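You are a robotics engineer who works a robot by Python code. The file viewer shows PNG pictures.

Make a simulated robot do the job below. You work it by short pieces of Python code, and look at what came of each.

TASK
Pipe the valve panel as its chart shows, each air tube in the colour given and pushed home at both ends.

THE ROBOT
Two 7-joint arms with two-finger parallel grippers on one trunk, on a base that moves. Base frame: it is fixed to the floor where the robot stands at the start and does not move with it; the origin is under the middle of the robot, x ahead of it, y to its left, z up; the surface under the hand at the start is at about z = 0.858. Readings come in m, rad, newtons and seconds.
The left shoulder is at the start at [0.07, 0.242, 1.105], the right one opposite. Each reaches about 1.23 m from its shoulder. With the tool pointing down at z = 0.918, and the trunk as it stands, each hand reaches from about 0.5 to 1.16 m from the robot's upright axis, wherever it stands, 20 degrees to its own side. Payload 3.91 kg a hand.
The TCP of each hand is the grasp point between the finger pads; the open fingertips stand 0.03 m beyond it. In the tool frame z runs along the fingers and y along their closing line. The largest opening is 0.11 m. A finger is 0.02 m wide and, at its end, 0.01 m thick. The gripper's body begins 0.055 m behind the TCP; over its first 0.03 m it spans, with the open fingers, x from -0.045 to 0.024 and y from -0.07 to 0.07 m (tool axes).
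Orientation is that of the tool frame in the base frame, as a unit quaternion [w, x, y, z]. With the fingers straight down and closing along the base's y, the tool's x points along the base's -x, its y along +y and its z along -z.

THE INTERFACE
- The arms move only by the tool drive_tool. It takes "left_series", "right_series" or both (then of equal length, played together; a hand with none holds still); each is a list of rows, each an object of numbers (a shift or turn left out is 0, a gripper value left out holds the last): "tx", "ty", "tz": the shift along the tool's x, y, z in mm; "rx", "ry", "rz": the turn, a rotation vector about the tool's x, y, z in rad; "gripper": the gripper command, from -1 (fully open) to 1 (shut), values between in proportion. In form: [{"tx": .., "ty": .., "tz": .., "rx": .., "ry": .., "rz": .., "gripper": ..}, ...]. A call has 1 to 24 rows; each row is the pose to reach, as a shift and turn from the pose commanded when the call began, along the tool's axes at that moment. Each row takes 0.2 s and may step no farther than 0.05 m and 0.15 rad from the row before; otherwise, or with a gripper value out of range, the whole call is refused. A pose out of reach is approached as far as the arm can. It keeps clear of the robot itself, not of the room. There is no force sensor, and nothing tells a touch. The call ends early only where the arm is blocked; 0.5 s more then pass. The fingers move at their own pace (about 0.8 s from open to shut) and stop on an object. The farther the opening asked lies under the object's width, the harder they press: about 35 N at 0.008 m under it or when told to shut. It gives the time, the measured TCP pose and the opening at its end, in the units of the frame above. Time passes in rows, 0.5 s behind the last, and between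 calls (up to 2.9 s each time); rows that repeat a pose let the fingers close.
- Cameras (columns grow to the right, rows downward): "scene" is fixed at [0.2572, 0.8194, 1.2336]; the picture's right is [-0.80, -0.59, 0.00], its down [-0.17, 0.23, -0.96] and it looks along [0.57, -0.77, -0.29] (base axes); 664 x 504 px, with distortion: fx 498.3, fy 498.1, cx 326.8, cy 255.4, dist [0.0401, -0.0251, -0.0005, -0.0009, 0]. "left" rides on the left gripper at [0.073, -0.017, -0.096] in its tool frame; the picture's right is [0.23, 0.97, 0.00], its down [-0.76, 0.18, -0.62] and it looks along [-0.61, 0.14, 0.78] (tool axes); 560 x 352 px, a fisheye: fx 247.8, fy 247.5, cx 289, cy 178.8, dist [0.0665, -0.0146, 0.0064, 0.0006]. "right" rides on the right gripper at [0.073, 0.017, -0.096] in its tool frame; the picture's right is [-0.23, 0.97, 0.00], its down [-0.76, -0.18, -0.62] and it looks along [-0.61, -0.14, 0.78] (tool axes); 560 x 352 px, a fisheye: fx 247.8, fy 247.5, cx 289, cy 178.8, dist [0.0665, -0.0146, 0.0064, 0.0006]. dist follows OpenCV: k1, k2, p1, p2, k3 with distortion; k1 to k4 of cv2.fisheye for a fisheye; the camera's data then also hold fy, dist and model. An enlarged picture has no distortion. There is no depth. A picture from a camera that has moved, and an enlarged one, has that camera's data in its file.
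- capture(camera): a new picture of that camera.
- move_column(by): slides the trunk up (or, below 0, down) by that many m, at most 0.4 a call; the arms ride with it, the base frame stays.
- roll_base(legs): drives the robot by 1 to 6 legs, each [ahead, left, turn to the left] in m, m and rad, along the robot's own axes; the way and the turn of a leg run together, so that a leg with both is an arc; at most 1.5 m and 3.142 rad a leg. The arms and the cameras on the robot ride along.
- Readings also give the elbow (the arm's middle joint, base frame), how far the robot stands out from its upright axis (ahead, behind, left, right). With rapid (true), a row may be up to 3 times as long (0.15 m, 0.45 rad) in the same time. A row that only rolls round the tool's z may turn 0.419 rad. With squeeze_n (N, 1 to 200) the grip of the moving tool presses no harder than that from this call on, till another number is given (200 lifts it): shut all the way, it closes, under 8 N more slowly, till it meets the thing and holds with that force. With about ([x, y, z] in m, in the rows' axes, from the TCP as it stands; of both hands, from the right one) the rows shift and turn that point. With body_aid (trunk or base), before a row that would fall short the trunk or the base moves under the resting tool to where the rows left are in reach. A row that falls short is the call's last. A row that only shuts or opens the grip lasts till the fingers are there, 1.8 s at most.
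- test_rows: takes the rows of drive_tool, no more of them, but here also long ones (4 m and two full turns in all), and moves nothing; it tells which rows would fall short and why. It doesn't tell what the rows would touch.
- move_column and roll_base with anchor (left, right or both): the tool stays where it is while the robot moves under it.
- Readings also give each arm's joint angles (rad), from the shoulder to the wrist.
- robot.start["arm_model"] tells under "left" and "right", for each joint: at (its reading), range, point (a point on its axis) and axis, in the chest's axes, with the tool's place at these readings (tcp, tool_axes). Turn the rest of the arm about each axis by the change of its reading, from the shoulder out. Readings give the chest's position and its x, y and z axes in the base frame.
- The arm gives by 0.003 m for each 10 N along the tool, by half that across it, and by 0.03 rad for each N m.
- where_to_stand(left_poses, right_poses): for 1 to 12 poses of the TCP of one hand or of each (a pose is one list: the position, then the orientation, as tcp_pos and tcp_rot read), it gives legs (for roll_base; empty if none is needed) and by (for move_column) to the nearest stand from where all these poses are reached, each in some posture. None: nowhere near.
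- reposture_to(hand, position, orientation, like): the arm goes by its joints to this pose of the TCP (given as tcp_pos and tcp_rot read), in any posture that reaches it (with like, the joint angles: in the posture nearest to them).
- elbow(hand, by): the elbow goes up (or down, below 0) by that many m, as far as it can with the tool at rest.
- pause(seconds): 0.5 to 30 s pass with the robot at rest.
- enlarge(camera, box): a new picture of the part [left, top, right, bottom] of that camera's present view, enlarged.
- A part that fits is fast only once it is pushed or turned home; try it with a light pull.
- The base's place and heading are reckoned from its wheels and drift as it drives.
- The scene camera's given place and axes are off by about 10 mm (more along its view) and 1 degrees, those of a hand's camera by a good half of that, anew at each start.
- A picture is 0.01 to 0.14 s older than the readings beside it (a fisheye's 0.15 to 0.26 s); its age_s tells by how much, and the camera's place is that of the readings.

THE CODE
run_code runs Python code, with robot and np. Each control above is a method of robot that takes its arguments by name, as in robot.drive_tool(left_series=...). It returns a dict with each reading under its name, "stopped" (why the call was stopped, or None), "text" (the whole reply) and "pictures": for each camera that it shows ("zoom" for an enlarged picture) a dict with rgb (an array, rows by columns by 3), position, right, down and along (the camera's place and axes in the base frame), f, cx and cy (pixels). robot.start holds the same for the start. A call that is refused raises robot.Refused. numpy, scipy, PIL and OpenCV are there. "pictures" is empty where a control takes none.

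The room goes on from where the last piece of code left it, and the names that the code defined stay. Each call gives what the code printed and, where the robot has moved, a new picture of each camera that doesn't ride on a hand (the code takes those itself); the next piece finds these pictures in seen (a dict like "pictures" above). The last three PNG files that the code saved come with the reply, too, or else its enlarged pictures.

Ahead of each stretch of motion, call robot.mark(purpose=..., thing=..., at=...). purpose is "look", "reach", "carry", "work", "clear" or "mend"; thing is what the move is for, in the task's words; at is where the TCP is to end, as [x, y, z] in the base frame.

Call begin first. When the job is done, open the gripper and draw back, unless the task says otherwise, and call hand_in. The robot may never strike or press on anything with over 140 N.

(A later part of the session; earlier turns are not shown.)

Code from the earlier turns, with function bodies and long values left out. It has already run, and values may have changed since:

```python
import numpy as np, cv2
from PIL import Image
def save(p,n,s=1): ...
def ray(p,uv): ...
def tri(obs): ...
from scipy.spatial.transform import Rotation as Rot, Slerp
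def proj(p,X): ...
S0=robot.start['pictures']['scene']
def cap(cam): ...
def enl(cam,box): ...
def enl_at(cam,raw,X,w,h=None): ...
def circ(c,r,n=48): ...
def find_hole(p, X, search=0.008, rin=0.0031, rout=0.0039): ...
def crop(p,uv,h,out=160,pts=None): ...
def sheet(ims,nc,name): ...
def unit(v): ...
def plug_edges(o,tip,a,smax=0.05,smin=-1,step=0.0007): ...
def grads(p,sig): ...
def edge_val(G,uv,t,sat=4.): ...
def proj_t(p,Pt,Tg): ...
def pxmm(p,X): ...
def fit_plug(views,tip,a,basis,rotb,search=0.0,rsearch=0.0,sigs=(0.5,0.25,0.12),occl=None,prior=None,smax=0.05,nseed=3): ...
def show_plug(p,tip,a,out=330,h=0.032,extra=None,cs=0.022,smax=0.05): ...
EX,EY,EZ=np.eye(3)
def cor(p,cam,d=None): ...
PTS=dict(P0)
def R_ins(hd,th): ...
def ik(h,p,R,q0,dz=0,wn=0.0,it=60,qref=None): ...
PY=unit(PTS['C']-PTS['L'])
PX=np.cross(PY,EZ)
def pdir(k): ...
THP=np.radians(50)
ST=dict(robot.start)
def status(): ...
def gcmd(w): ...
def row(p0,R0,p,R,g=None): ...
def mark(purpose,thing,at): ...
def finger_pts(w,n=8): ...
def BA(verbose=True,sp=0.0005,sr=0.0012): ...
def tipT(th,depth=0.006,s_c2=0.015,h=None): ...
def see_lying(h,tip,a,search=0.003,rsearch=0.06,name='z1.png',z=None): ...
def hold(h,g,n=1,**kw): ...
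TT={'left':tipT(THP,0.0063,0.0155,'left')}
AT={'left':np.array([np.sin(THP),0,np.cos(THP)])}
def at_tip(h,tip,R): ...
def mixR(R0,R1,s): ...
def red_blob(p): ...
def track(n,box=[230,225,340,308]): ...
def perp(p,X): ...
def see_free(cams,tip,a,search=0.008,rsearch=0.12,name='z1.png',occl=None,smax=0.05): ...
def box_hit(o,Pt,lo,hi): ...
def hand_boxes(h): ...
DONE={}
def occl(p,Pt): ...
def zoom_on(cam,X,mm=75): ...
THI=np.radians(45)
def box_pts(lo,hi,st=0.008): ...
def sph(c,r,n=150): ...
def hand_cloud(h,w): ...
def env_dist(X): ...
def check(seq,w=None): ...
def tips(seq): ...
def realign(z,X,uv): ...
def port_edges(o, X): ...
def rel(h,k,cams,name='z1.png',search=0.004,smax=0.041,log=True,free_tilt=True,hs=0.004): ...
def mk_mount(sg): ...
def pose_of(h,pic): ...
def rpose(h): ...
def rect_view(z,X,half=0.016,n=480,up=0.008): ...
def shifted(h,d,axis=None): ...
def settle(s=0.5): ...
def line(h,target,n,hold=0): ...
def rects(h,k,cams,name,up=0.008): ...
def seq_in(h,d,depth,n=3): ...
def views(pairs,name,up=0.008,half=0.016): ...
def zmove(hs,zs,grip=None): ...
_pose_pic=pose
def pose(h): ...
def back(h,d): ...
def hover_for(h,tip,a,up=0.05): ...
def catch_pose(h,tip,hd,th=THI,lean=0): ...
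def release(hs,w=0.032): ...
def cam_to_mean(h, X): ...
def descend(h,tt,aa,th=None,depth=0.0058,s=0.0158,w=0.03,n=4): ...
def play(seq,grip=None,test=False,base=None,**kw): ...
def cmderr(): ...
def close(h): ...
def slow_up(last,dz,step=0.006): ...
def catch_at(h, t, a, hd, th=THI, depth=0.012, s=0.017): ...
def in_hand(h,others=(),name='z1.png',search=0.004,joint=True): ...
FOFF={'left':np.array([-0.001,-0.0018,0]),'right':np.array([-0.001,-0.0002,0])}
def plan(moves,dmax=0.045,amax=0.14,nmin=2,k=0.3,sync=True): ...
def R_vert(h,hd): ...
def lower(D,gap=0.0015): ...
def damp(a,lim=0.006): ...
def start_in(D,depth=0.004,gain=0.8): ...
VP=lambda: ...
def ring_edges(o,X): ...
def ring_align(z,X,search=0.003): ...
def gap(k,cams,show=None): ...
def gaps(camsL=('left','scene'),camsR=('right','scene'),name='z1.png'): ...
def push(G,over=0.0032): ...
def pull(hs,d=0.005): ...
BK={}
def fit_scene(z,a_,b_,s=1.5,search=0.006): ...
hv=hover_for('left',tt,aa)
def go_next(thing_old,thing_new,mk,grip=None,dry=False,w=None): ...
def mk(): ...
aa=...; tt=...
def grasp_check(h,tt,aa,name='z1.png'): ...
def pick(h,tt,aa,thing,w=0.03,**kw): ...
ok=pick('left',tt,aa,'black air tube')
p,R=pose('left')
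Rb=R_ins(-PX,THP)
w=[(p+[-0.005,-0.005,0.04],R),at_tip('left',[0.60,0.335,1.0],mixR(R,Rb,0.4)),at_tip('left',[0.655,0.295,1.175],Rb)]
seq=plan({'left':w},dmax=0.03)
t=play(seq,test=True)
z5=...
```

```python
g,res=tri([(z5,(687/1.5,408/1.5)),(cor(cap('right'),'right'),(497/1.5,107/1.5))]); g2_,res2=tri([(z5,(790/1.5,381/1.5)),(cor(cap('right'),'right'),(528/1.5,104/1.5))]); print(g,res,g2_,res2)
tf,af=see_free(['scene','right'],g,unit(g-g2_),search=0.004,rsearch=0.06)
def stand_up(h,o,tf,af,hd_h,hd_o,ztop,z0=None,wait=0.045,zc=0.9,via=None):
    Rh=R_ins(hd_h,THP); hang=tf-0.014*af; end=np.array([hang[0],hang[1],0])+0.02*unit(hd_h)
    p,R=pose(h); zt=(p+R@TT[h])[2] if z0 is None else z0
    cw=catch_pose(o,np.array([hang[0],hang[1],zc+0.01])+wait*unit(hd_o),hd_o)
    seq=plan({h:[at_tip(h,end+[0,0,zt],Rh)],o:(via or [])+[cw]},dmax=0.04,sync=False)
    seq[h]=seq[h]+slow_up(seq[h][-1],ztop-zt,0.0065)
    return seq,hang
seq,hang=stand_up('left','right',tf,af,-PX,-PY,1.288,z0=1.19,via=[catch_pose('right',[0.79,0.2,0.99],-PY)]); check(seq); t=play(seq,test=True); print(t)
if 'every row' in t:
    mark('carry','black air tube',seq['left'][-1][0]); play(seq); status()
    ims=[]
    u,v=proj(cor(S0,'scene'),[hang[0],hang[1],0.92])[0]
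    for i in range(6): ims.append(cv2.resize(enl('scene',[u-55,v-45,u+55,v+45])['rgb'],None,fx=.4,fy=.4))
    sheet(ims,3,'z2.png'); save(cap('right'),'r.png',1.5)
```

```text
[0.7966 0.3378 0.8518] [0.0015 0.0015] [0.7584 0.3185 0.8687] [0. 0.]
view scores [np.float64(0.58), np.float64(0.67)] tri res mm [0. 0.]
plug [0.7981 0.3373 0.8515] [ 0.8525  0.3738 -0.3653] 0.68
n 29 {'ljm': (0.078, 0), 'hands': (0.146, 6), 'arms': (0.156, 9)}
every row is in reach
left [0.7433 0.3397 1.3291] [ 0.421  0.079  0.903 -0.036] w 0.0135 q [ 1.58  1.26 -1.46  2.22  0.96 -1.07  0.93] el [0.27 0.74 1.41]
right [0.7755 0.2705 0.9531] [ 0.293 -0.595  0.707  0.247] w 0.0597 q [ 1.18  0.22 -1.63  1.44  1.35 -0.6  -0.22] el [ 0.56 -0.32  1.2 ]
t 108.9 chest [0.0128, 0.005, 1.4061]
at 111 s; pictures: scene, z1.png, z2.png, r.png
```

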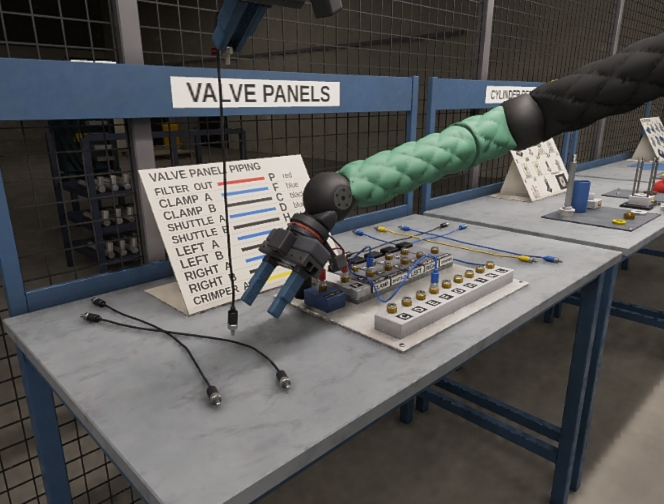

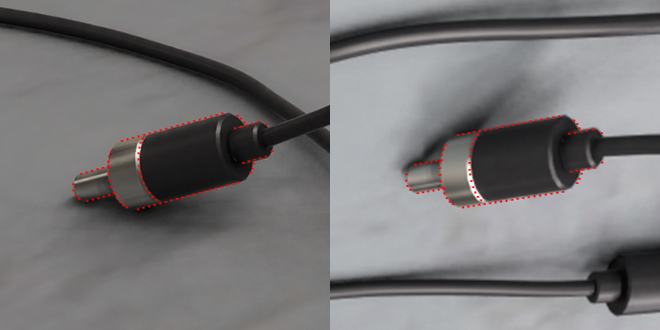

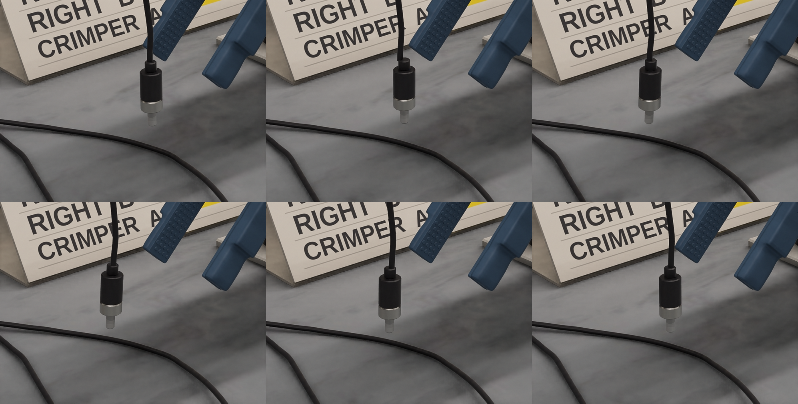

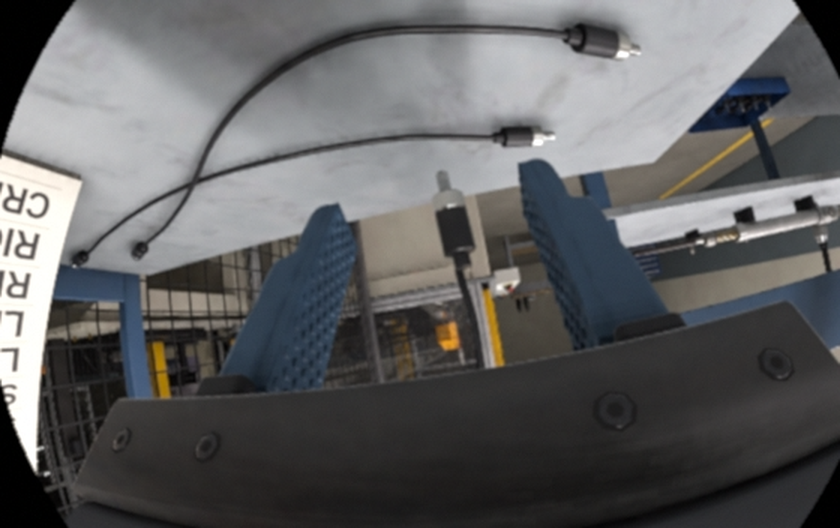

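```python
def quick2d(z,tip,a,search,vs=0.008):
    e1,e2,w=perp(z,tip); best=(-1,)
    D=np.stack(np.meshgrid(np.arange(-search,search,0.0007),np.arange(-vs,vs,0.0007)),-1).reshape(-1,2)@np.array([e1,e2])
    G=grads(z,max(0.8,round(0.45*pxmm(z,tip),1)))
    for an in(-0.12,0,0.12):
        a2=Rot.from_rotvec(w*an).apply(a); t2=tip-0.022*a+0.022*a2
        Pt,Tg=plug_edges(z['position'],t2,a2,step=0.0014); uv,t=proj_t(z,Pt,Tg)
        UV=proj(z,(Pt[None]+D[:,None]).reshape(-1,3)).reshape(len(D),-1,2); sc=edge_val(G,UV,t[None]).mean(1); i=sc.argmax()
        if sc[i]>best[0]: best=(sc[i],t2+D[i],a2)
    return fit_plug([z],best[1],best[2],[e1,e2],[w],sigs=(0.3,))
def swing(cams,tip,n=7,search=0.024,vs=0.012,name='z1.png'):
    tip=np.array(tip,float); c=tip+[0,0,0.022]; raws={cam:cor(cap(cam),cam) for cam in cams}; Zs=[]
    for i in range(n):
        for cam in cams: Zs.append(cor(enl_at(cam,raws[cam],c,pxmm(raws[cam],c)*(95 if cam!='scene' else 125)),cam))
    ob=[];N=[];ims=[]
    for cam in cams:
        Z=[z for z in Zs if z['cam']==cam]; F=[]
        for z in Z:
            if F and np.abs(z['rgb'].astype(int)-zl['rgb']).mean()<0.2: continue
            F.append(quick2d(z,tip,-EZ,search,vs)); zl=z; ims.append(crop(z,proj(z,c)[0],pxmm(z,c)*48,160,proj(z,plug_edges(z['position'],F[-1][0],F[-1][1],step=0.003)[0])))
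        e1,e2,w=perp(Z[0],tip); C=np.array([t-0.022*a for t,a,s in F]); L=(C-c)@e1
        print(cam,'lat',np.round(L*1e3,1),'vert',np.round((C-c)@e2*1e3,1),'sc',np.round([f[2] for f in F],2))
        m=C.mean(0); m=m+e1*((L.max()+L.min())/2-L.mean()); ob.append((Z[0],proj(Z[0],m)[0])); N.append(unit(np.cross(np.mean([f[1] for f in F],0),w)))
    c2,res=tri(ob); N=np.array(N); a=unit(np.linalg.solve(N.T@N+0.02*np.eye(3),-0.02*EZ)); sheet(ims,7,name)
    print('mean tip',c2+0.022*a,a,np.round(res*1e3,1)); return c2+0.022*a,a
th_,ah_=swing(['scene','right'],[hang[0],hang[1],0.9])
```

```text
scene lat [-1.1 -1.5  1.8 -0.6 -1.4  0.7  0.8] vert [-1.1  0.6 -0.5 -0.8  0.6 -0.4 -0.7] sc [0.74 0.73 0.73 0.74 0.73 0.73 0.73]
right lat [-3.4 -6.9 -5.4 -4.5 -6.7 -5.6 -5.6] vert [-2.3 -3.  -1.6 -2.2 -2.9 -2.  -2. ] sc [0.66 0.64 0.73 0.66 0.63 0.68 0.71]
mean tip [0.7831 0.3363 0.9023] [ 0.0491  0.0406 -0.998 ] [0.5 0.5]
at 116 s; pictures: z1.png
```

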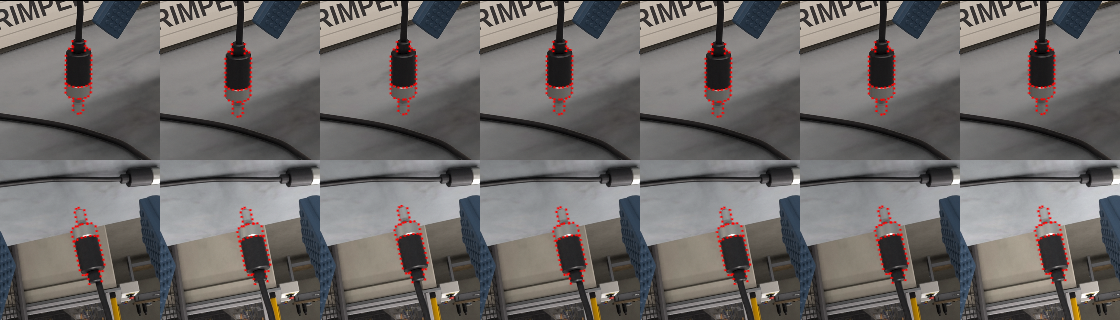

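```python
def catch(h,th_,ah_,hd,thing,cams=None,th=THI):
    cp=catch_at(h,th_,ah_,hd,th); seq={h:line(h,cp,5)}; check(seq)
    mark('reach',thing,cp[0]); play(seq,grip={h:{2:gcmd(0.045)}})
    t,a=see_free(cams or [h,'scene'],th_,ah_,search=0.007,rsearch=0.06,occl=occl,name='z3.png')
    p,R=pose(h); e=(t-0.028*a)-(p+R@(TT[h]-0.028*AT[h])); print('off: toward hand %.1f side %.1f up %.1f'%(e@unit(hd)*1e3,e@R[:,1]*1e3,e[2]*1e3))
    if abs(e@unit(hd))<0.006 and abs(e[2])<0.003:
        ok=close(h); settle(); return ok
    return False
ok=catch('right',th_,ah_,-PY,'black air tube')
if ok: in_hand('right',['scene'],'z1.png'); in_hand('left',['scene'],'z2.png')
```

```text
n 5 {'hands': (0.213, 4), 'arms': (0.209, 4)}
view scores [np.float64(0.62), np.float64(0.54)] tri res mm [0.1 0.1]
plug [0.7835 0.3357 0.903 ] [ 0.0533  0.051  -0.9973] 0.61
off: toward hand 1.9 side 0.4 up 0.8
width 0.0137
right own [18.65 -0.39 45.53] ang 44.7 0.4 0.58
   scene shift [ 4.4 -3.4] turn 0.1 0.51
right joint [18.62 -0.39 45.53] ang 44.5 0.4 0.51
left own [17.68 -2.05 43.2 ] ang 51.0 0.1 0.72
   scene shift [-0.1  1.2] turn 0.3 0.51
left joint [17.63 -2.03 43.25] ang 50.6 0.1 0.60
at 119 s; pictures: scene, z3.png, z1.png, z2.png
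```

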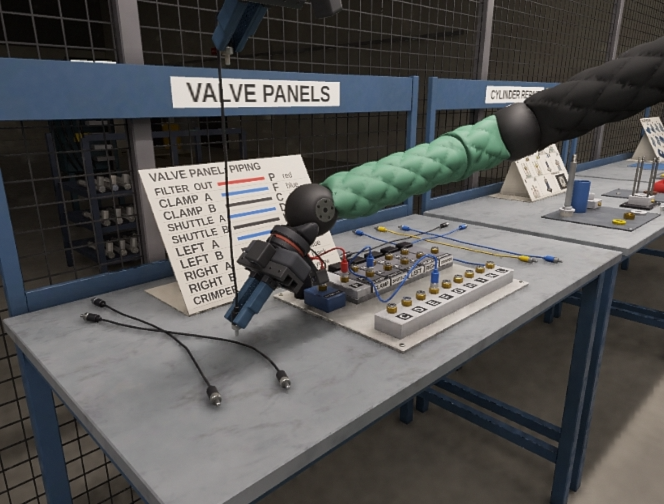

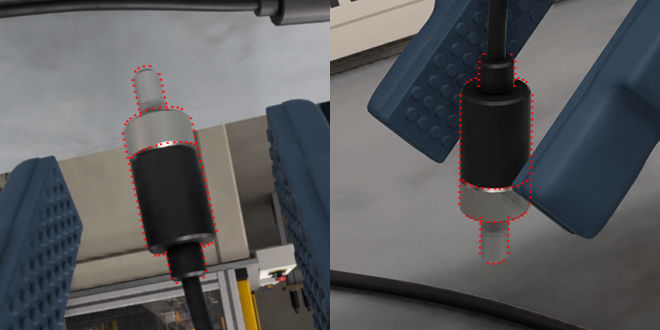

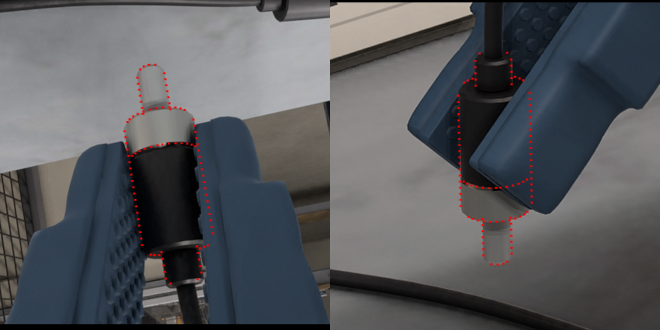

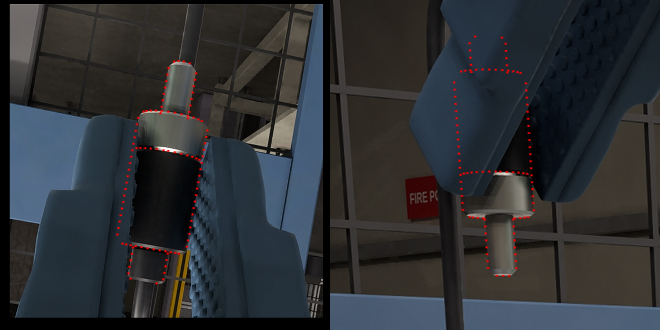

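```python
def in_hand(h,others=('scene',),name='z1.png',search=0.004):
    p,R=_pose_pic(h); tip=p+R@TT[h]; a=R@AT[h]; c=tip-0.022*a
    z=zoom_on(h,c,65); e1,e2,w=perp(z,c); a0=AT[h].copy(); y0=FOFF[h][1]
    def prior(t,aa):
        at=R.T@aa; return 0.004*((at[1]/0.02)**2+((np.arctan2(at[0],at[2])-np.arctan2(a0[0],a0[2]))/0.08)**2)
    t,aa,sc=fit_plug([z],tip,a,[e1,e2],[w],search=search,occl=occl,nseed=1,sigs=(0.4,0.2),prior=prior)
    Z=[z]; ob=[(z,proj(z,t-0.015*aa)[0],0.1)]; pm,Rm=pose(h)
    for c_ in others:
        z2=zoom_on(c_,c); f1,f2,w2=perp(z2,c)
        t2,a2,s2=fit_plug([z2],t,aa,[f1,f2],[w2],search=0.006,occl=occl,nseed=1,sigs=(0.3,0.15),prior=prior)
        print('  ',c_,'shift',np.round([(t2-t)@f1*1e3,(t2-t)@f2*1e3],1),'turn %.1f'%np.degrees(np.cross(aa,a2)@w2),'%.2f'%s2)
        if s2>0.33: Z.append(z2); ob.append((z2,proj(z2,t2-0.015*a2)[0],0.9))
    A=np.eye(3)/2.0**2; b=A@(t-0.015*aa)
    for zz,uv,s in ob:
        d=ray(zz,uv)[0]; M=(np.eye(3)-np.outer(d,d))/s**2; A=A+M; b=b+M@zz['position']
    m=np.linalg.solve(A,b); t=m+0.015*aa
    Z=[z]+[realign(zz,m,uv) for zz,uv,s in ob[1:]]
    if len(Z)>1:
        t,aa,sc=fit_plug(Z,t,aa,[EX,EY,EZ],[EX,EY],sigs=(0.2,0.12),occl=occl,prior=prior)
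    print(h,np.round(R.T@(t-p)*1e3,2),'was',np.round(TT[h]*1e3,1),'ang %.1f %.1f'%(np.degrees(np.arctan2((R.T@aa)[0],(R.T@aa)[2])),np.degrees((R.T@aa)[1])),'%.2f'%sc)
    TT[h]=R.T@(t-p);AT[h]=R.T@aa
    sheet([show_plug(z,t,aa,300) for z in Z],len(Z),name)
TT['right']=np.array([0.0203,-0.0003,0.0412])
in_hand('right',['scene'],'z1.png'); in_hand('left',['scene'],'z2.png')
kL,kR='C','CLB'
RR=R_vert('right',-PY); RL=R_vert('left',-PX)
wR=[at_tip('right',[0.795,0.26,0.99],RR),at_tip('right',[0.82,0.04,1.075],RR),at_tip('right',PTS[kR]+[0,0.003,0.09],RR),at_tip('right',PTS[kR]+[0,0,0.007],RR)]
wL=[at_tip('left',[0.71,0.30,1.28],RL),at_tip('left',[0.66,0.16,1.15],RL),at_tip('left',PTS[kL]+[0,0.003,0.10],RL),at_tip('left',PTS[kL]+[0,0,0.007],RL)]
seq=plan({'left':wL,'right':wR},dmax=0.035); check(seq); tips(seq); t=play(seq,test=True); print(t)
```

```text
scene shift [ 0.4 -1.3] turn -0.0 0.52
right [20.67  0.26 40.62] was [20.3 -0.3 41.2] ang 44.4 0.4 0.47
   scene shift [-0.1  1.2] turn 0.1 0.53
left [17.4  -2.03 43.72] was [17.6 -2.  43.2] ang 50.6 0.1 0.61
n 28 {'lblocks': (0.031, 27), 'lports': (0.021, 27), 'ljm': (0.078, 13), 'rblocks': (0.029, 27), 'rports': (0.018, 27), 'hands': (0.125, 12), 'arms': (0.162, 7)}
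boot span [0.386 0.383 0.378 0.368 0.354 0.336 0.319 0.304 0.288 0.271 0.253 0.237 0.226 0.218 0.214 0.214 0.217 0.221 0.226 0.228 0.229 0.229 0.229 0.229
 0.229 0.229 0.229 0.229]
every row is in reach
at 119 s; pictures: scene, z1.png, z2.png
```

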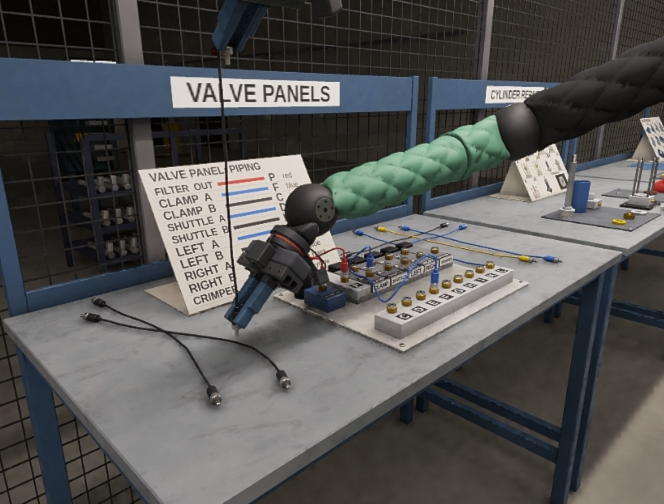

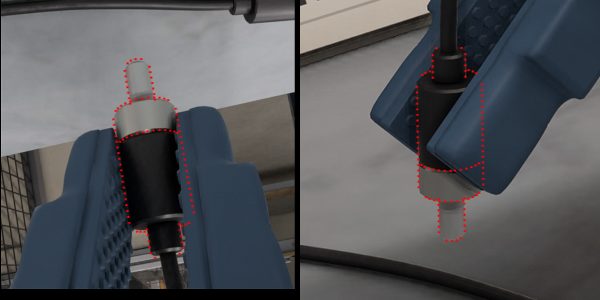

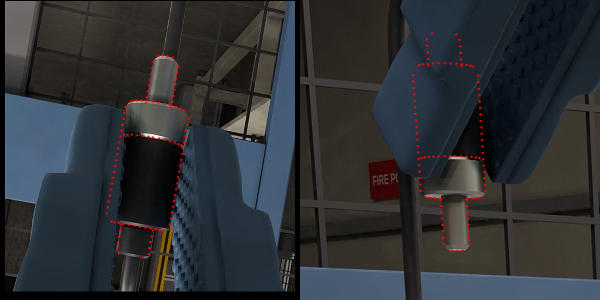

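```python
p,R=pose('right'); w=ST['right_gripper_width']; X=p+R@[0,0,0.025]; z=zoom_on('scene',X,80)
pts=(finger_pts(w,14)+FOFF['right'])@R.T+p
Image.fromarray(crop(z,proj(z,X)[0],pxmm(z,X)*35,640,proj(z,pts))).save('z1.png')
print((rpose('right')[0]-_pose_pic('right')[0])*1e3); cmderr()
```

```text
[-0.5164 -0.2451  1.3291]
left meas-cmd [ 1.5 -0.7 -1.4] [-0.1  5.1  2.6]
right meas-cmd [ 0.5  0.7 -1.5] [-1.2 -3.7  2.1]
at 119 s; pictures: z1.png
```

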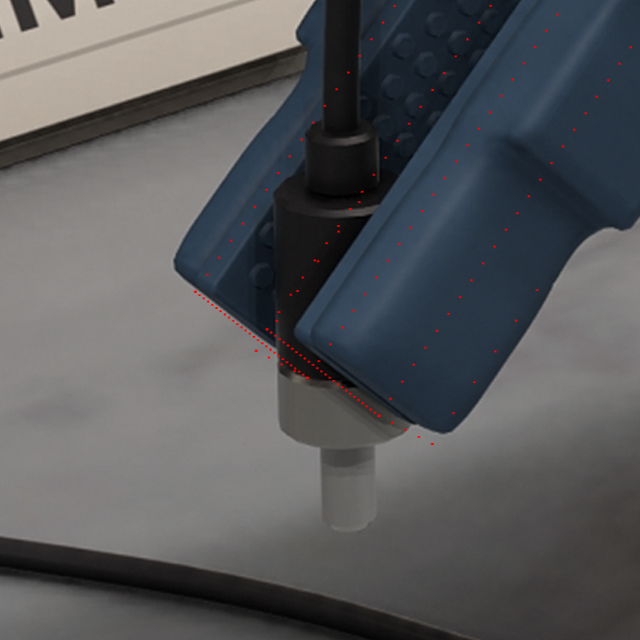

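```python
TT['right']=np.array([0.0198,0.0,0.0425])
wR=[at_tip('right',[0.795,0.26,0.99],RR),at_tip('right',[0.82,0.04,1.075],RR),at_tip('right',PTS[kR]+[0,0.003,0.09],RR),at_tip('right',PTS[kR]+[0,0,0.007],RR)]
seq=plan({'left':wL,'right':wR},dmax=0.035)
mark('carry','black air tube',wR[-1][0]); play(seq); settle(); status(); cmderr()
save(enl('scene',[280,225,440,346]),'z3.png')
dL,aL=rel('left',kL,['left','scene'],'z1.png')
dR,aR=rel('right',kR,['right','scene','left'],'z2.png')
```

```text
left [0.6285 0.0952 0.9504] [ 0.427  0.078  0.9   -0.037] w 0.0135 q [ 1.07  0.79 -1.78  2.21  0.02 -1.27  1.6 ] el [0.42 0.6  1.2 ]
right [ 0.8185 -0.0718  0.956 ] [ 0.29  -0.595  0.709  0.241] w 0.0137 q [ 1.11  0.71 -1.49  1.6   1.72 -0.71 -0.77] el [ 0.46 -0.57  1.22]
t 127.5 chest [0.013, -0.0005, 1.4044]
left meas-cmd [ 0.7 -1.4 -0.2] [-0.3  2.5  0.8]
right meas-cmd [-2.7  1.1  1.6] [-0.6 -4.5 -0.6]
  left hole 0.62 off [-1.8  0.8] plug 0.66 shift [-2.1  0.7]
  scene hole 1.14 off [-0.  0.] plug 0.64 shift [-1.4  1.2]
  joint fit: tip-port [1.05 1.66 6.78] axis [-0.0056  0.004  -1.    ] 0.58
left C tip-port mm [0.97 1.64 6.8 ] res [0.04 0.12] pred [ 0.6 -0.4  7.6]
  right hole 1.15 off [ 1.4 -0.9] plug 0.63 shift [ 1.4 -0.2]
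scene hole not found 0.2709912955760956
left hole not found 0.29112252593040466
  joint fit: tip-port [-1.91  1.87  9.1 ] axis [ 0.0138  0.0284 -0.9995] 0.66
right CLB tip-port mm [-2.58 -0.06  9.71] res [0.01] pred [-3.9  0.3  9.5]
at 127 s; pictures: scene, z3.png, z1.png, z2.png
```

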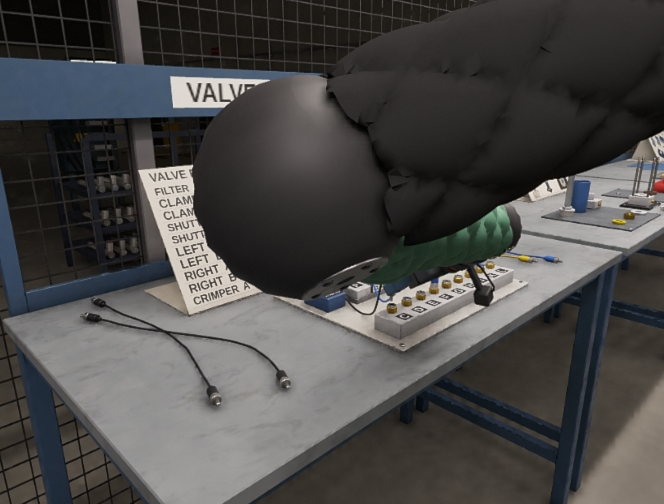

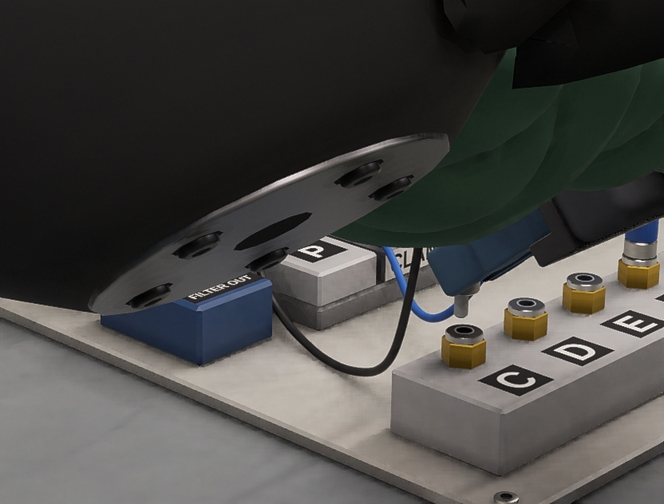

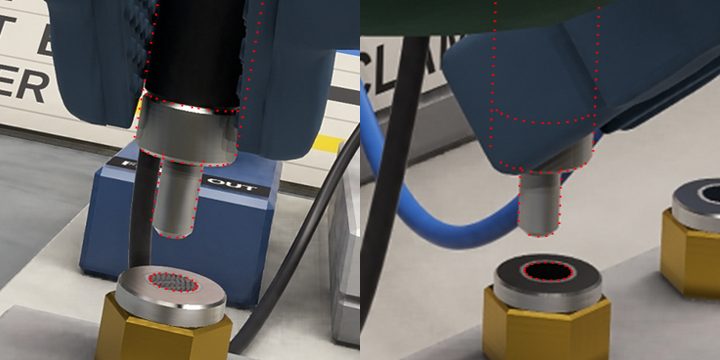

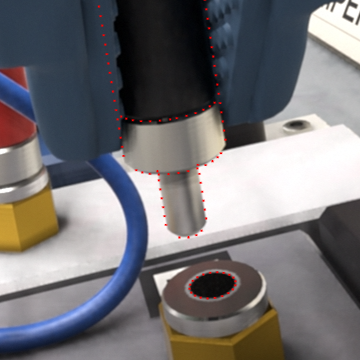

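```python
z=zoom_on('left',PTS[kR]+[0,0,0.015],90); Image.fromarray(z['rgb'][::-1,::-1]).save('z1.png')
Image.fromarray(cap('left')['rgb'][::-1,::-1]).resize((1120,704),Image.LANCZOS).save('l.png')
Image.fromarray(cap('right')['rgb'][::-1,::-1]).resize((1120,704),Image.LANCZOS).save('r.png')
```

```text
at 127 s; pictures: z1.png, l.png, r.png
```

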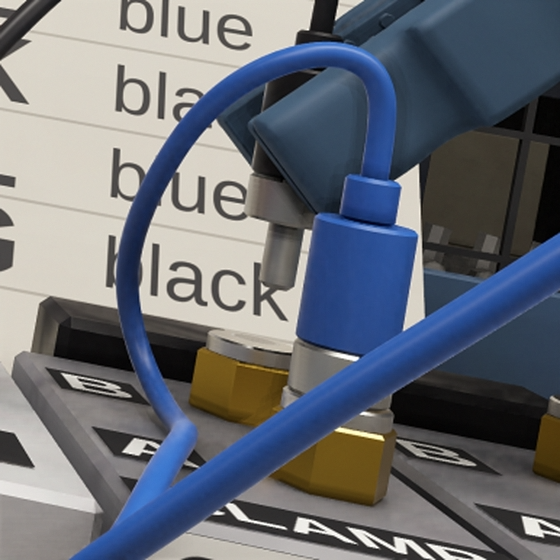

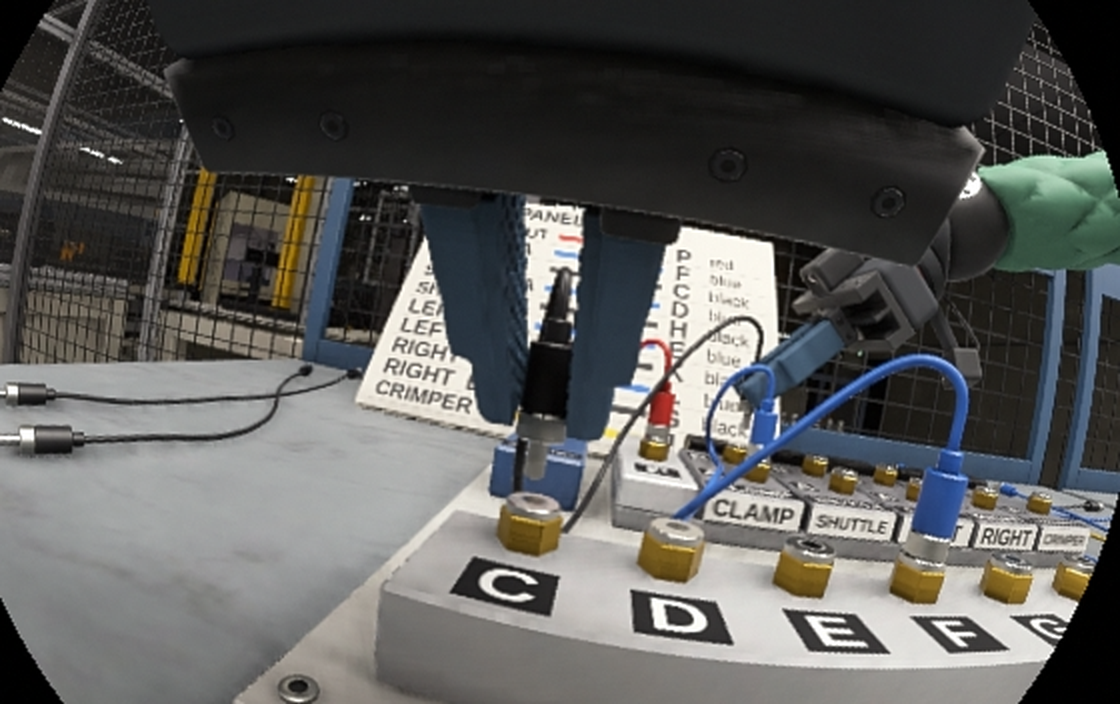

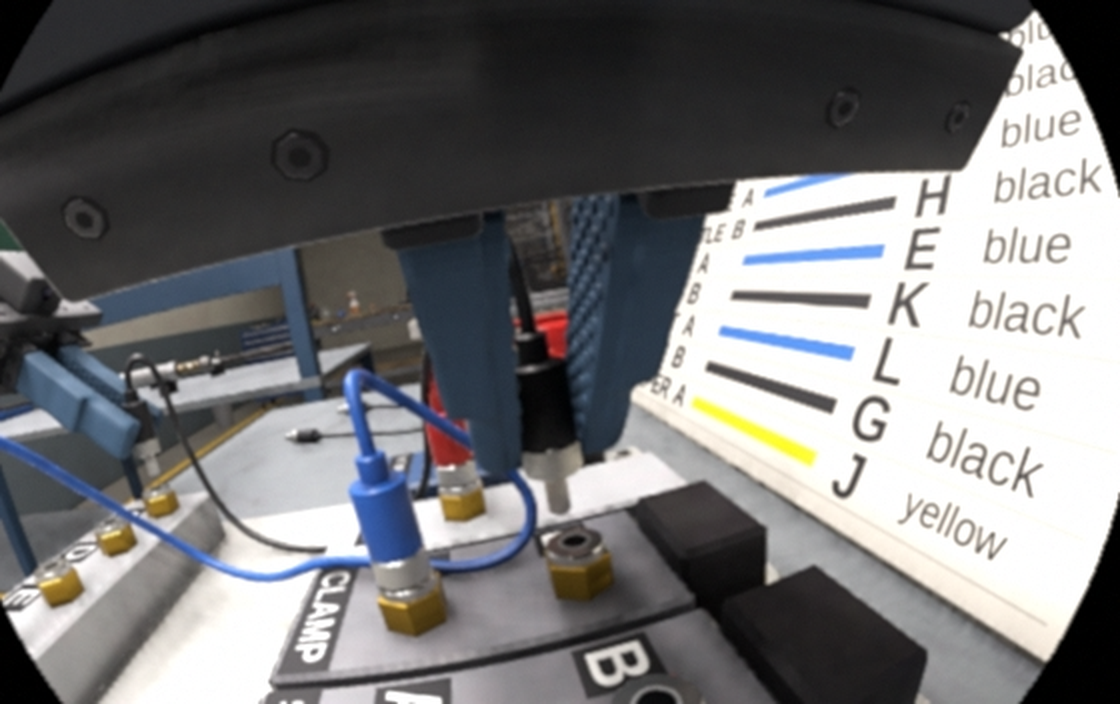

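```python
def ring_edges(o,X,far=False):
    v=o-X; e1=unit([v[0],v[1],0]); e2=np.cross(EZ,e1); Pt=[];Tg=[]
    for ph in np.linspace(-1.25,1.25,21):
        for r,dz in((0.0080,-0.0030),(0.0078,-0.0003)):
            Pt.append(X+r*(np.cos(ph)*e1+np.sin(ph)*e2)+dz*EZ);Tg.append(-np.sin(ph)*e1+np.cos(ph)*e2)
        if far and abs(ph)>0.45: Pt.append(X+0.0076*(-np.cos(ph)*e1+np.sin(ph)*e2));Tg.append(np.sin(ph)*e1+np.cos(ph)*e2)
    for sg in(-1,1):
        for dz in np.linspace(-0.0026,-0.0005,14): Pt.append(X+sg*0.008*e2+dz*EZ);Tg.append(EZ)
    return np.array(Pt),np.array(Tg)
def ring_align(z,X,search=0.003,far=False):
    Pt,Tg=ring_edges(z['position'],X,far); m=occl(z,Pt)
    if m.sum()<15: return z,0,np.zeros(2)
    uv,t=proj_t(z,Pt[m],Tg[m]); s=pxmm(z,X); G=grads(z,max(0.8,round(0.2*s,1)))
    xs=np.arange(-search,search,0.0001)*1e3*s; D=np.stack(np.meshgrid(xs,xs),-1).reshape(-1,2)
    sc=edge_val(G,uv[None]+D[:,None],t[None]).mean(1); i=sc.argmax()
    return realign(z,X,proj(z,X)[0]+D[i]),sc[i],D[i]/s
def rel(h,k,cams,name='z1.png',search=0.004,smax=0.041,hs=0.004):
    p,R=pose(h); tip=p+R@TT[h]; a=R@AT[h]; X=PTS[k]; Z=[];ob=[];ALL=[]
    for c in cams:
        z=zoom_on(c,X+[0,0,0.02],75); hs_=hs if c!='scene' else 0.0006
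        uv,sc=find_hole(z,X,hs_); off=(uv-proj(z,X)[0])/pxmm(z,X)
        zr,s0,offr=ring_align(z,X,hs_,True)
        use_hole=sc>0.55 and np.linalg.norm(off-offr)<0.7 or sc>0.8
        z=realign(z,X,uv) if use_hole else (zr if c!='scene' else z); e1,e2,w=perp(z,tip)
        t,aa,s2=fit_plug([z],tip,a,[e1,e2],[],search=search,occl=occl,nseed=1,smax=0.021 if c!=h else smax,sigs=(0.3,0.15))
        good=(use_hole or s0>0.42) and s2>0.42
        print('  %s hole %.2f %s ring %.2f %s plug %.2f shift %s %s'%(c,sc,np.round(off,1),s0,np.round(offr,1),s2,np.round([(t-tip)@e1*1e3,(t-tip)@e2*1e3],1),'' if good else 'DROPPED'))
        ALL.append(z)
        if good: Z.append(z); ob.append((z,proj(z,t-0.008*aa)[0]))
    A=np.zeros((3,3));b=np.zeros(3)
    for z,uv in ob:
        d=ray(z,uv)[0]; M=(np.eye(3)-np.outer(d,d))/(0.1 if z['cam']==h else 0.2)**2; A+=M; b+=M@z['position']
    A+=np.eye(3)/2.5**2; b+=(tip-0.008*a)/2.5**2
    t=np.linalg.solve(A,b)+0.008*a; res=[np.linalg.norm(np.cross(ray(z,uv)[0],t-0.008*a-z['position']))*1e3 for z,uv in ob]
    t2,aa,sc=fit_plug(Z,t,a,[EX,EY,EZ],[EX,EY],sigs=(0.2,0.1),occl=occl,smax=smax)
    print(h,k,'tip-port mm',np.round((t-X)*1e3,2),'res',np.round(res,2),'| joint',np.round((t2-X)*1e3,2),'axis',np.round(aa[:2],3),'| pred',np.round((tip-X)*1e3,1),'views',len(ob))
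    ims=[]
    for z in ALL:
        im=show_plug(z,t,a,300,h=0.022,cs=0.006,smax=0.021,extra=np.vstack([circ(X,0.0035,16),ring_edges(z['position'],X)[0][::3]])); ims.append(im if z['cam']=='scene' else im[::-1,::-1])
    REL[h]=dict(ims=ims,n=len(ob),res=max(res)); 
    if name: sheet(ims,len(ims),name)
    return (t+t2)/2-X if len(ob)>1 else t-X,aa
REL={}
dL,aL=rel('left',kL,['left','scene','right'],'z1.png')
dR,aR=rel('right',kR,['right','left'],'z2.png')
```

```text
left hole 0.62 [-1.8  0.8] ring 0.67 [-1.7  0.4] plug 0.65 shift [-2.2  0.7] 
  scene hole 1.14 [-0.  0.] ring 0.75 [0.  0.2] plug 0.66 shift [-1.4  1.2] 
  right hole 0.59 [ 1.4 -1.2] ring 0.64 [ 1.3 -1.6] plug 0.58 shift [1.3 1.1] 
left C tip-port mm [1.08 1.62 6.67] res [0.09 0.22 0.48] | joint [1.15 1.54 6.65] axis [-0.001  0.019] | pred [ 0.6 -0.4  7.6] views 3
  right hole 1.16 [ 1.4 -0.9] ring 0.68 [ 1.4 -1.4] plug 0.62 shift [ 1.4 -0.2] 
  left hole 0.29 [-2.3 -3.3] ring 0.73 [-2.3  1.2] plug 0.73 shift [ 0.3 -0.8] 
right CLB tip-port mm [-2.78 -0.68 10.05] res [0.05 0.2 ] | joint [-2.76 -0.4  10.09] axis [-0.003  0.023] | pred [-3.9  0.3  9.5] views 2
at 127 s; pictures: z1.png, z2.png
```

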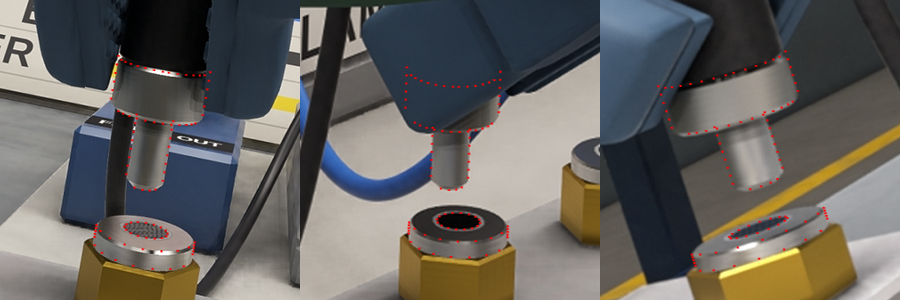

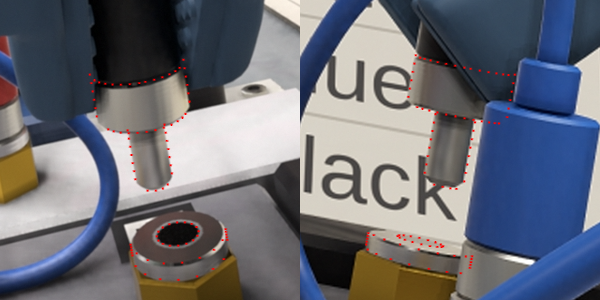

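```python
_re=ring_edges
def ring_edges(o,X,far=False):
    Pt,Tg=_re(o,X,far); return Pt-[0,0,0.0003],Tg
def damp(a,lim=0.008): 
    return None if np.hypot(a[0],a[1])<lim else unit(a*[0.6,0.6,1])
def both(cL,cR,**kw):
    L=rel('left',kL,cL,None,**kw); R_=rel('right',kR,cR,None,**kw); ims=REL['left']['ims']+REL['right']['ims']; sheet(ims,3 if len(ims)>4 else len(ims),'z1.png'); return L,R_
mark('carry','black air tube',pose('right')[0]-dR)
lower({'left':(dL,damp(aL)),'right':(dR,damp(aR))},gap=0.002)
(dL,aL),(dR,aR)=both(['left','scene'],['right','left'],hs=0.003,search=0.003)
```

```text
left hole 0.44 [-0.2  2. ] ring 0.78 [-0.1  1.9] plug 0.62 shift [-1.3  1.5] 
  scene hole 1.04 [-0.  0.] ring 0.74 [ 0.  -0.1] plug 0.64 shift [-1.1  1.8] 
left C tip-port mm [ 0.03 -1.28  2.04] res [0.01 0.03] | joint [-0.06 -1.41  2.04] axis [-0.014 -0.021] | pred [-0.5 -2.6  3.7] views 2
  right hole 0.95 [-1. -0.] ring 0.66 [-1.  -0.1] plug 0.60 shift [-0.2 -1. ] 
  left hole 0.42 [-3.1 -0.3] ring 0.75 [-0.5  2. ] plug 0.70 shift [-0.5 -1. ] 
right CLB tip-port mm [0.52 0.11 2.04] res [0.04 0.16] | joint [0.61 0.42 2.08] axis [0.001 0.   ] | pred [ 0.5 -0.4  1.1] views 2
at 129 s; pictures: scene, z1.png
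```

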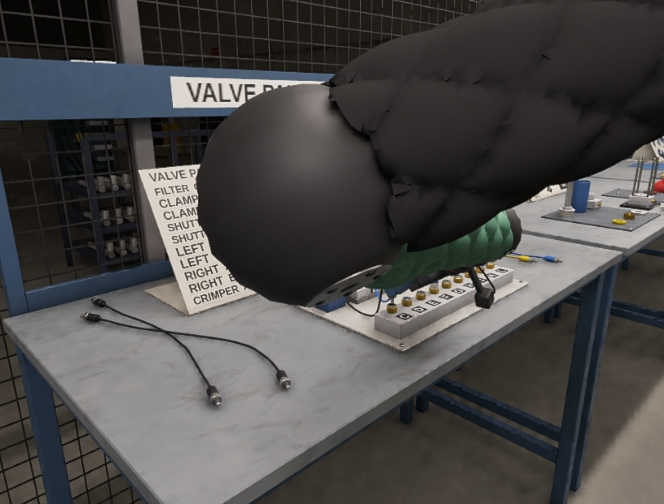

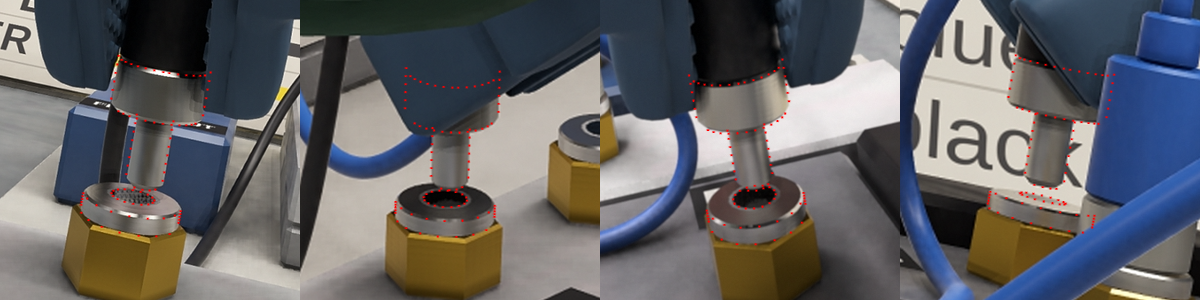

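```python
def gaps(camsL=('left','scene'),camsR=('right','scene'),name='z1.png'):
    oL,i1=gap(kL,camsL); oR,i2=gap(kR,camsR); sheet(i1+i2,len(i1+i2),name)
    f=lambda O: float(np.mean([o[0] for o in O if (o[1]>0.45 and o[2]>0.42)] or [O[0][0]]))
    return {'left':f(oL),'right':f(oR)}
mark('work','black air tube',pose('right')[0]-[0,0,0.014])
start_in({'left':dL,'right':dR}); G=gaps(camsR=('right','left')); print(G)
```

```text
C [('left', 9.2, 0.68, 0.78), ('scene', 8.7, 0.41, 0.73)]
CLB [('right', 8.1, 0.52, 0.69), ('left', 8.0, 0.68, 0.64)]
{'left': 0.009200000000000003, 'right': 0.008050000000000003}
at 131 s; pictures: scene, z1.png
```

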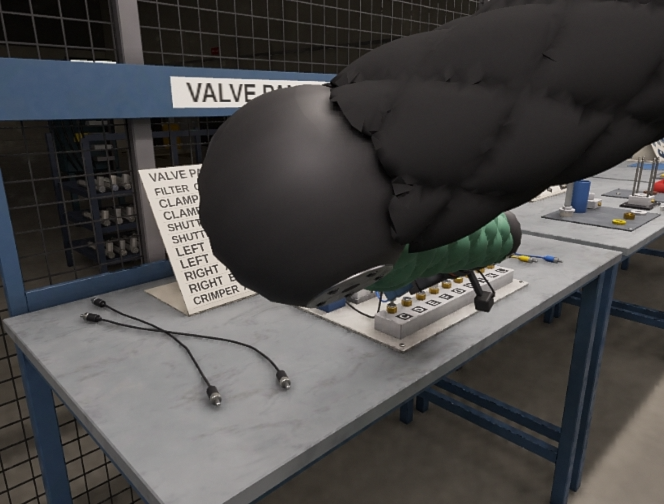

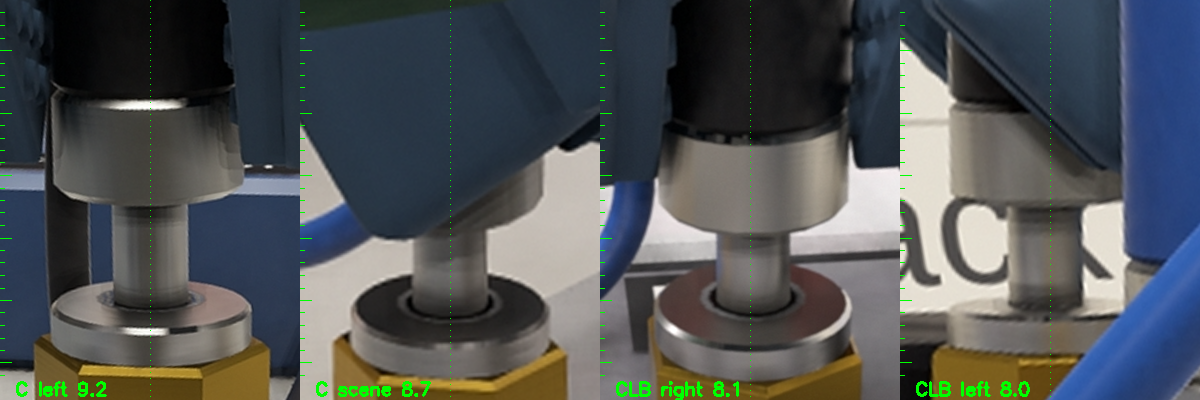

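```python
def finish(G,thing,camsL=('left','scene'),camsR=('right','scene')):
    mark('work',thing,pose('right')[0]-[0,0,G['right']])
    push(G); G=gaps(camsL,camsR)
    if max(G.values())<0.0008:
        pull(['left','right'],0.0058); G=gaps(camsL,camsR,name='z2.png')
    return G
G=finish(G,'black air tube',camsR=('right','left'))
```

```text
C [('left', -0.9, 0.67, 0.76), ('scene', -0.6, 0.44, 0.68)]
CLB [('right', 0.3, 0.59, 0.71), ('left', 11.8, 0.41, 0.4)]
C [('left', -0.2, 0.68, 0.79), ('scene', 8.3, 0.48, 0.7)]
CLB [('right', 0.3, 0.59, 0.71), ('left', -1.0, 0.53, 0.46)]
at 133 s; pictures: scene, z1.png, z2.png
```

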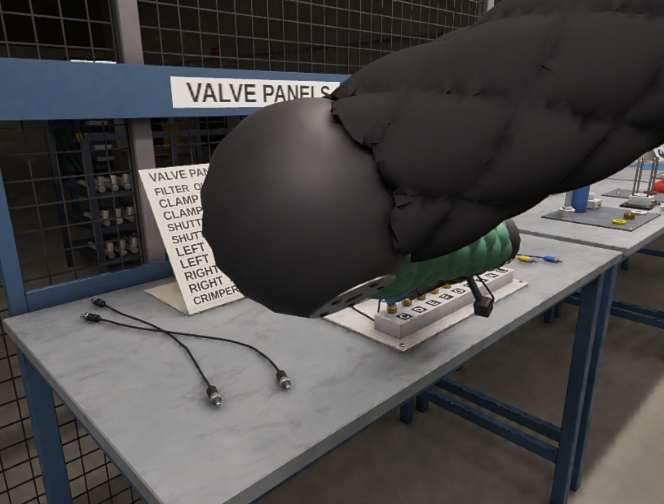

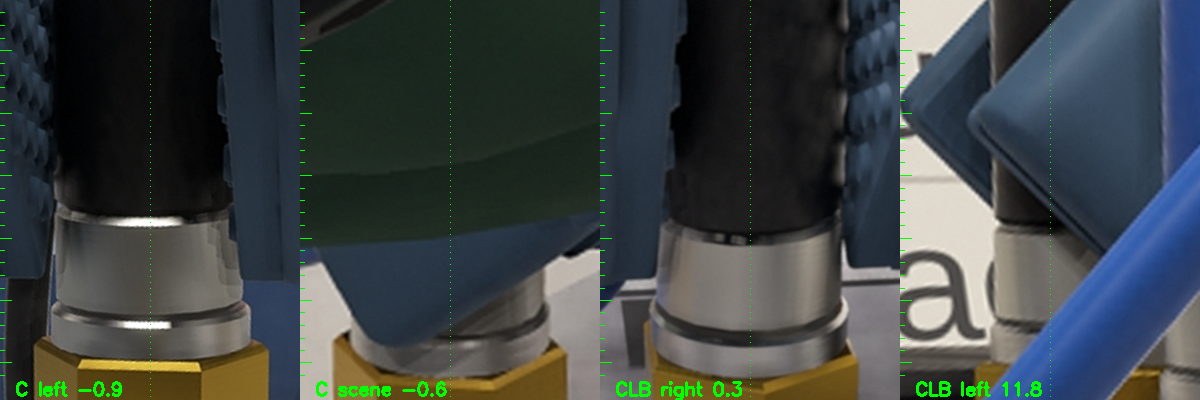

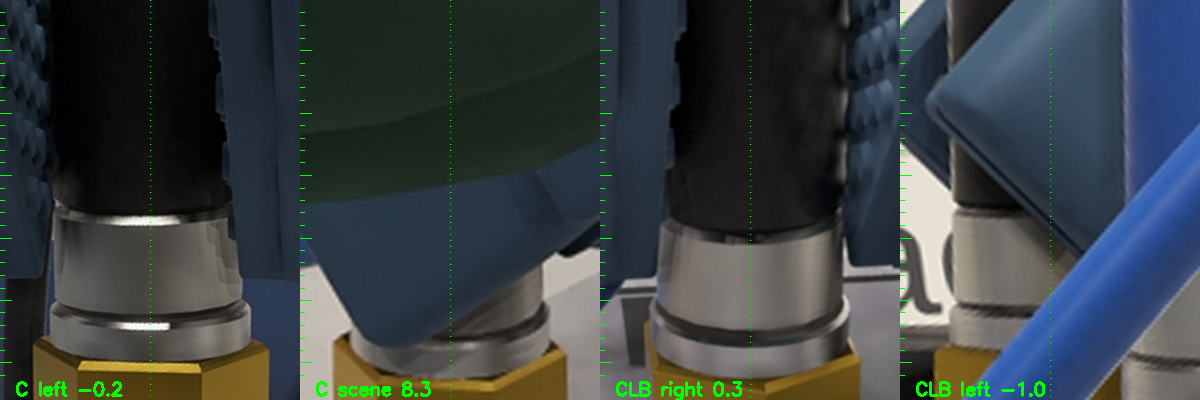

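```python
DONE.update(C='black',CLB='black')
def hdir(deg): return np.cos(np.radians(deg))*(-PX)+np.sin(np.radians(deg))*PY
for k in('b1n','b1f','yn','yf','b2n','b2f'): print(k,PTS['pl_'+k]+0.022*pdir(k),pdir(k))
qL=np.array(ST['left_joint angles'])
for pos in([0.50,-0.495,0.9],[0.555,-0.46,0.9],[0.6,-0.40,0.9],[0.75,-0.45,0.9]):
    for dg in(0,30,60,90):
        p,R=catch_pose('left',pos,hdir(dg)); q,e,el,m=ik('left',p,R,qL,wn=0.1)
        print(pos,dg,'err %.3f m %.2f'%(e,m),np.round(q,2),np.round(el,2),robot.test_rows(left_series=[row(*pose('left'),*back('left',0.1)),row(*pose('left'),p+[0,0,0.1],R),row(*pose('left'),p,R)])['text'][:90])
```

```text
b1n [ 0.4893 -0.4885  0.857 ] [-0.9787  0.2053  0.    ]
b1f [ 0.9961 -0.5775  0.8569] [ 0.9951 -0.0994  0.    ]
yn [ 0.5404 -0.456   0.8569] [-0.9916  0.1295  0.    ]
yf [ 1.0501 -0.5215  0.857 ] [ 0.9953 -0.0967  0.    ]
b2n [ 0.5819 -0.3412  0.8569] [-0.9785  0.2062  0.    ]
b2f [ 1.0846 -0.4474  0.857 ] [ 0.9796 -0.2008  0.    ]
[0.5, -0.495, 0.9] 0 err 0.000 m 0.06 [ 0.63 -0.34 -1.51  1.45 -0.16 -1.66  1.35] [0.37 0.03 1.  ] left hand would fall short: row 2 (row 2: the arm would meet the other arm; short by 0.047
[0.5, -0.495, 0.9] 30 err 0.000 m 0.20 [ 0.85 -0.2  -1.65  1.59  0.16 -1.31  1.16] [0.47 0.1  1.06] every row is in reach
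[0.5, -0.495, 0.9] 60 err 0.000 m 0.28 [ 1.01 -0.12 -1.71  1.61  0.51 -0.9   0.75] [0.52 0.14 1.12] every row is in reach
[0.5, -0.495, 0.9] 90 err 0.000 m 0.13 [ 1.52 -0.27 -2.17  1.51  1.35 -0.2   0.24] [0.59 0.07 1.36] left hand would fall short: row 2 (row 2: the arm would meet the other arm; short by 0.018
[0.555, -0.46, 0.9] 0 err 0.000 m 0.14 [ 0.75 -0.26 -1.53  1.48 -0.04 -1.62  1.4 ] [0.42 0.07 1.03] left hand would fall short: row 2 (row 2: the arm would meet the other arm; short by 0.011
[0.555, -0.46, 0.9] 30 err 0.000 m 0.27 [ 0.93 -0.13 -1.65  1.61  0.23 -1.24  1.16] [0.5  0.14 1.08] every row is in reach
[0.555, -0.46, 0.9] 60 err 0.000 m 0.35 [ 1.09 -0.05 -1.73  1.61  0.59 -0.81  0.73] [0.55 0.18 1.15] every row is in reach
[0.555, -0.46, 0.9] 90 err 0.000 m 0.07 [ 1.69 -0.33 -2.37  1.48  0.69  0.06  1.08] [0.58 0.04 1.44] left hand would fall short: row 2, 3 (row 2: the arm would meet the other arm; short by 0.
[0.6, -0.4, 0.9] 0 err 0.000 m 0.26 [ 0.8  -0.15 -1.51  1.57  0.02 -1.59  1.4 ] [0.46 0.13 1.04] every row is in reach
[0.6, -0.4, 0.9] 30 err 0.000 m 0.39 [ 0.99 -0.02 -1.66  1.67  0.28 -1.18  1.16] [0.52 0.2  1.1 ] every row is in reach
[0.6, -0.4, 0.9] 60 err 0.000 m 0.45 [ 1.16  0.05 -1.77  1.65  0.65 -0.73  0.71] [0.57 0.23 1.18] left hand would fall short: row 2 (row 2: the arm would meet the other arm; short by 0.008
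[0.6, -0.4, 0.9] 90 err 0.000 m 0.18 [ 1.69 -0.23 -2.38  1.51  0.5   0.12  1.19] [0.6  0.1  1.44] left hand would fall short: row 2, 3 (row 2: the arm would meet the other arm; short by 0.
[0.75, -0.45, 0.9] 0 err 0.000 m 0.14 [ 1.01 -0.26 -1.56  1.17  0.24 -1.32  1.41] [0.51 0.07 1.13] left hand would fall short: row 2, 3 (row 2: the arm would meet the other arm; short by 0.
[0.75, -0.45, 0.9] 30 err 0.000 m 0.27 [ 1.08 -0.13 -1.61  1.28  0.45 -0.94  1.  ] [0.54 0.13 1.15] left hand would fall short: row 2, 3 (row 2: the arm would meet the other arm; short by 0.
[0.75, -0.45, 0.9] 60 err 0.000 m 0.31 [ 1.23 -0.09 -1.76  1.23  1.06 -0.55  0.31] [0.58 0.16 1.22] left hand would fall short: row 2, 3 (row 2: the arm would meet the other arm; short by 0.
[0.75, -0.45, 0.9] 90 err 0.000 m 0.19 [ 1.44 -0.21 -2.12  1.01 -0.55  0.5   1.97] [0.59 0.1  1.32] left hand would fall short: row 2, 3 (row 2: the arm would meet the other arm; short by 0.
at 133 s; pictures: scene
```

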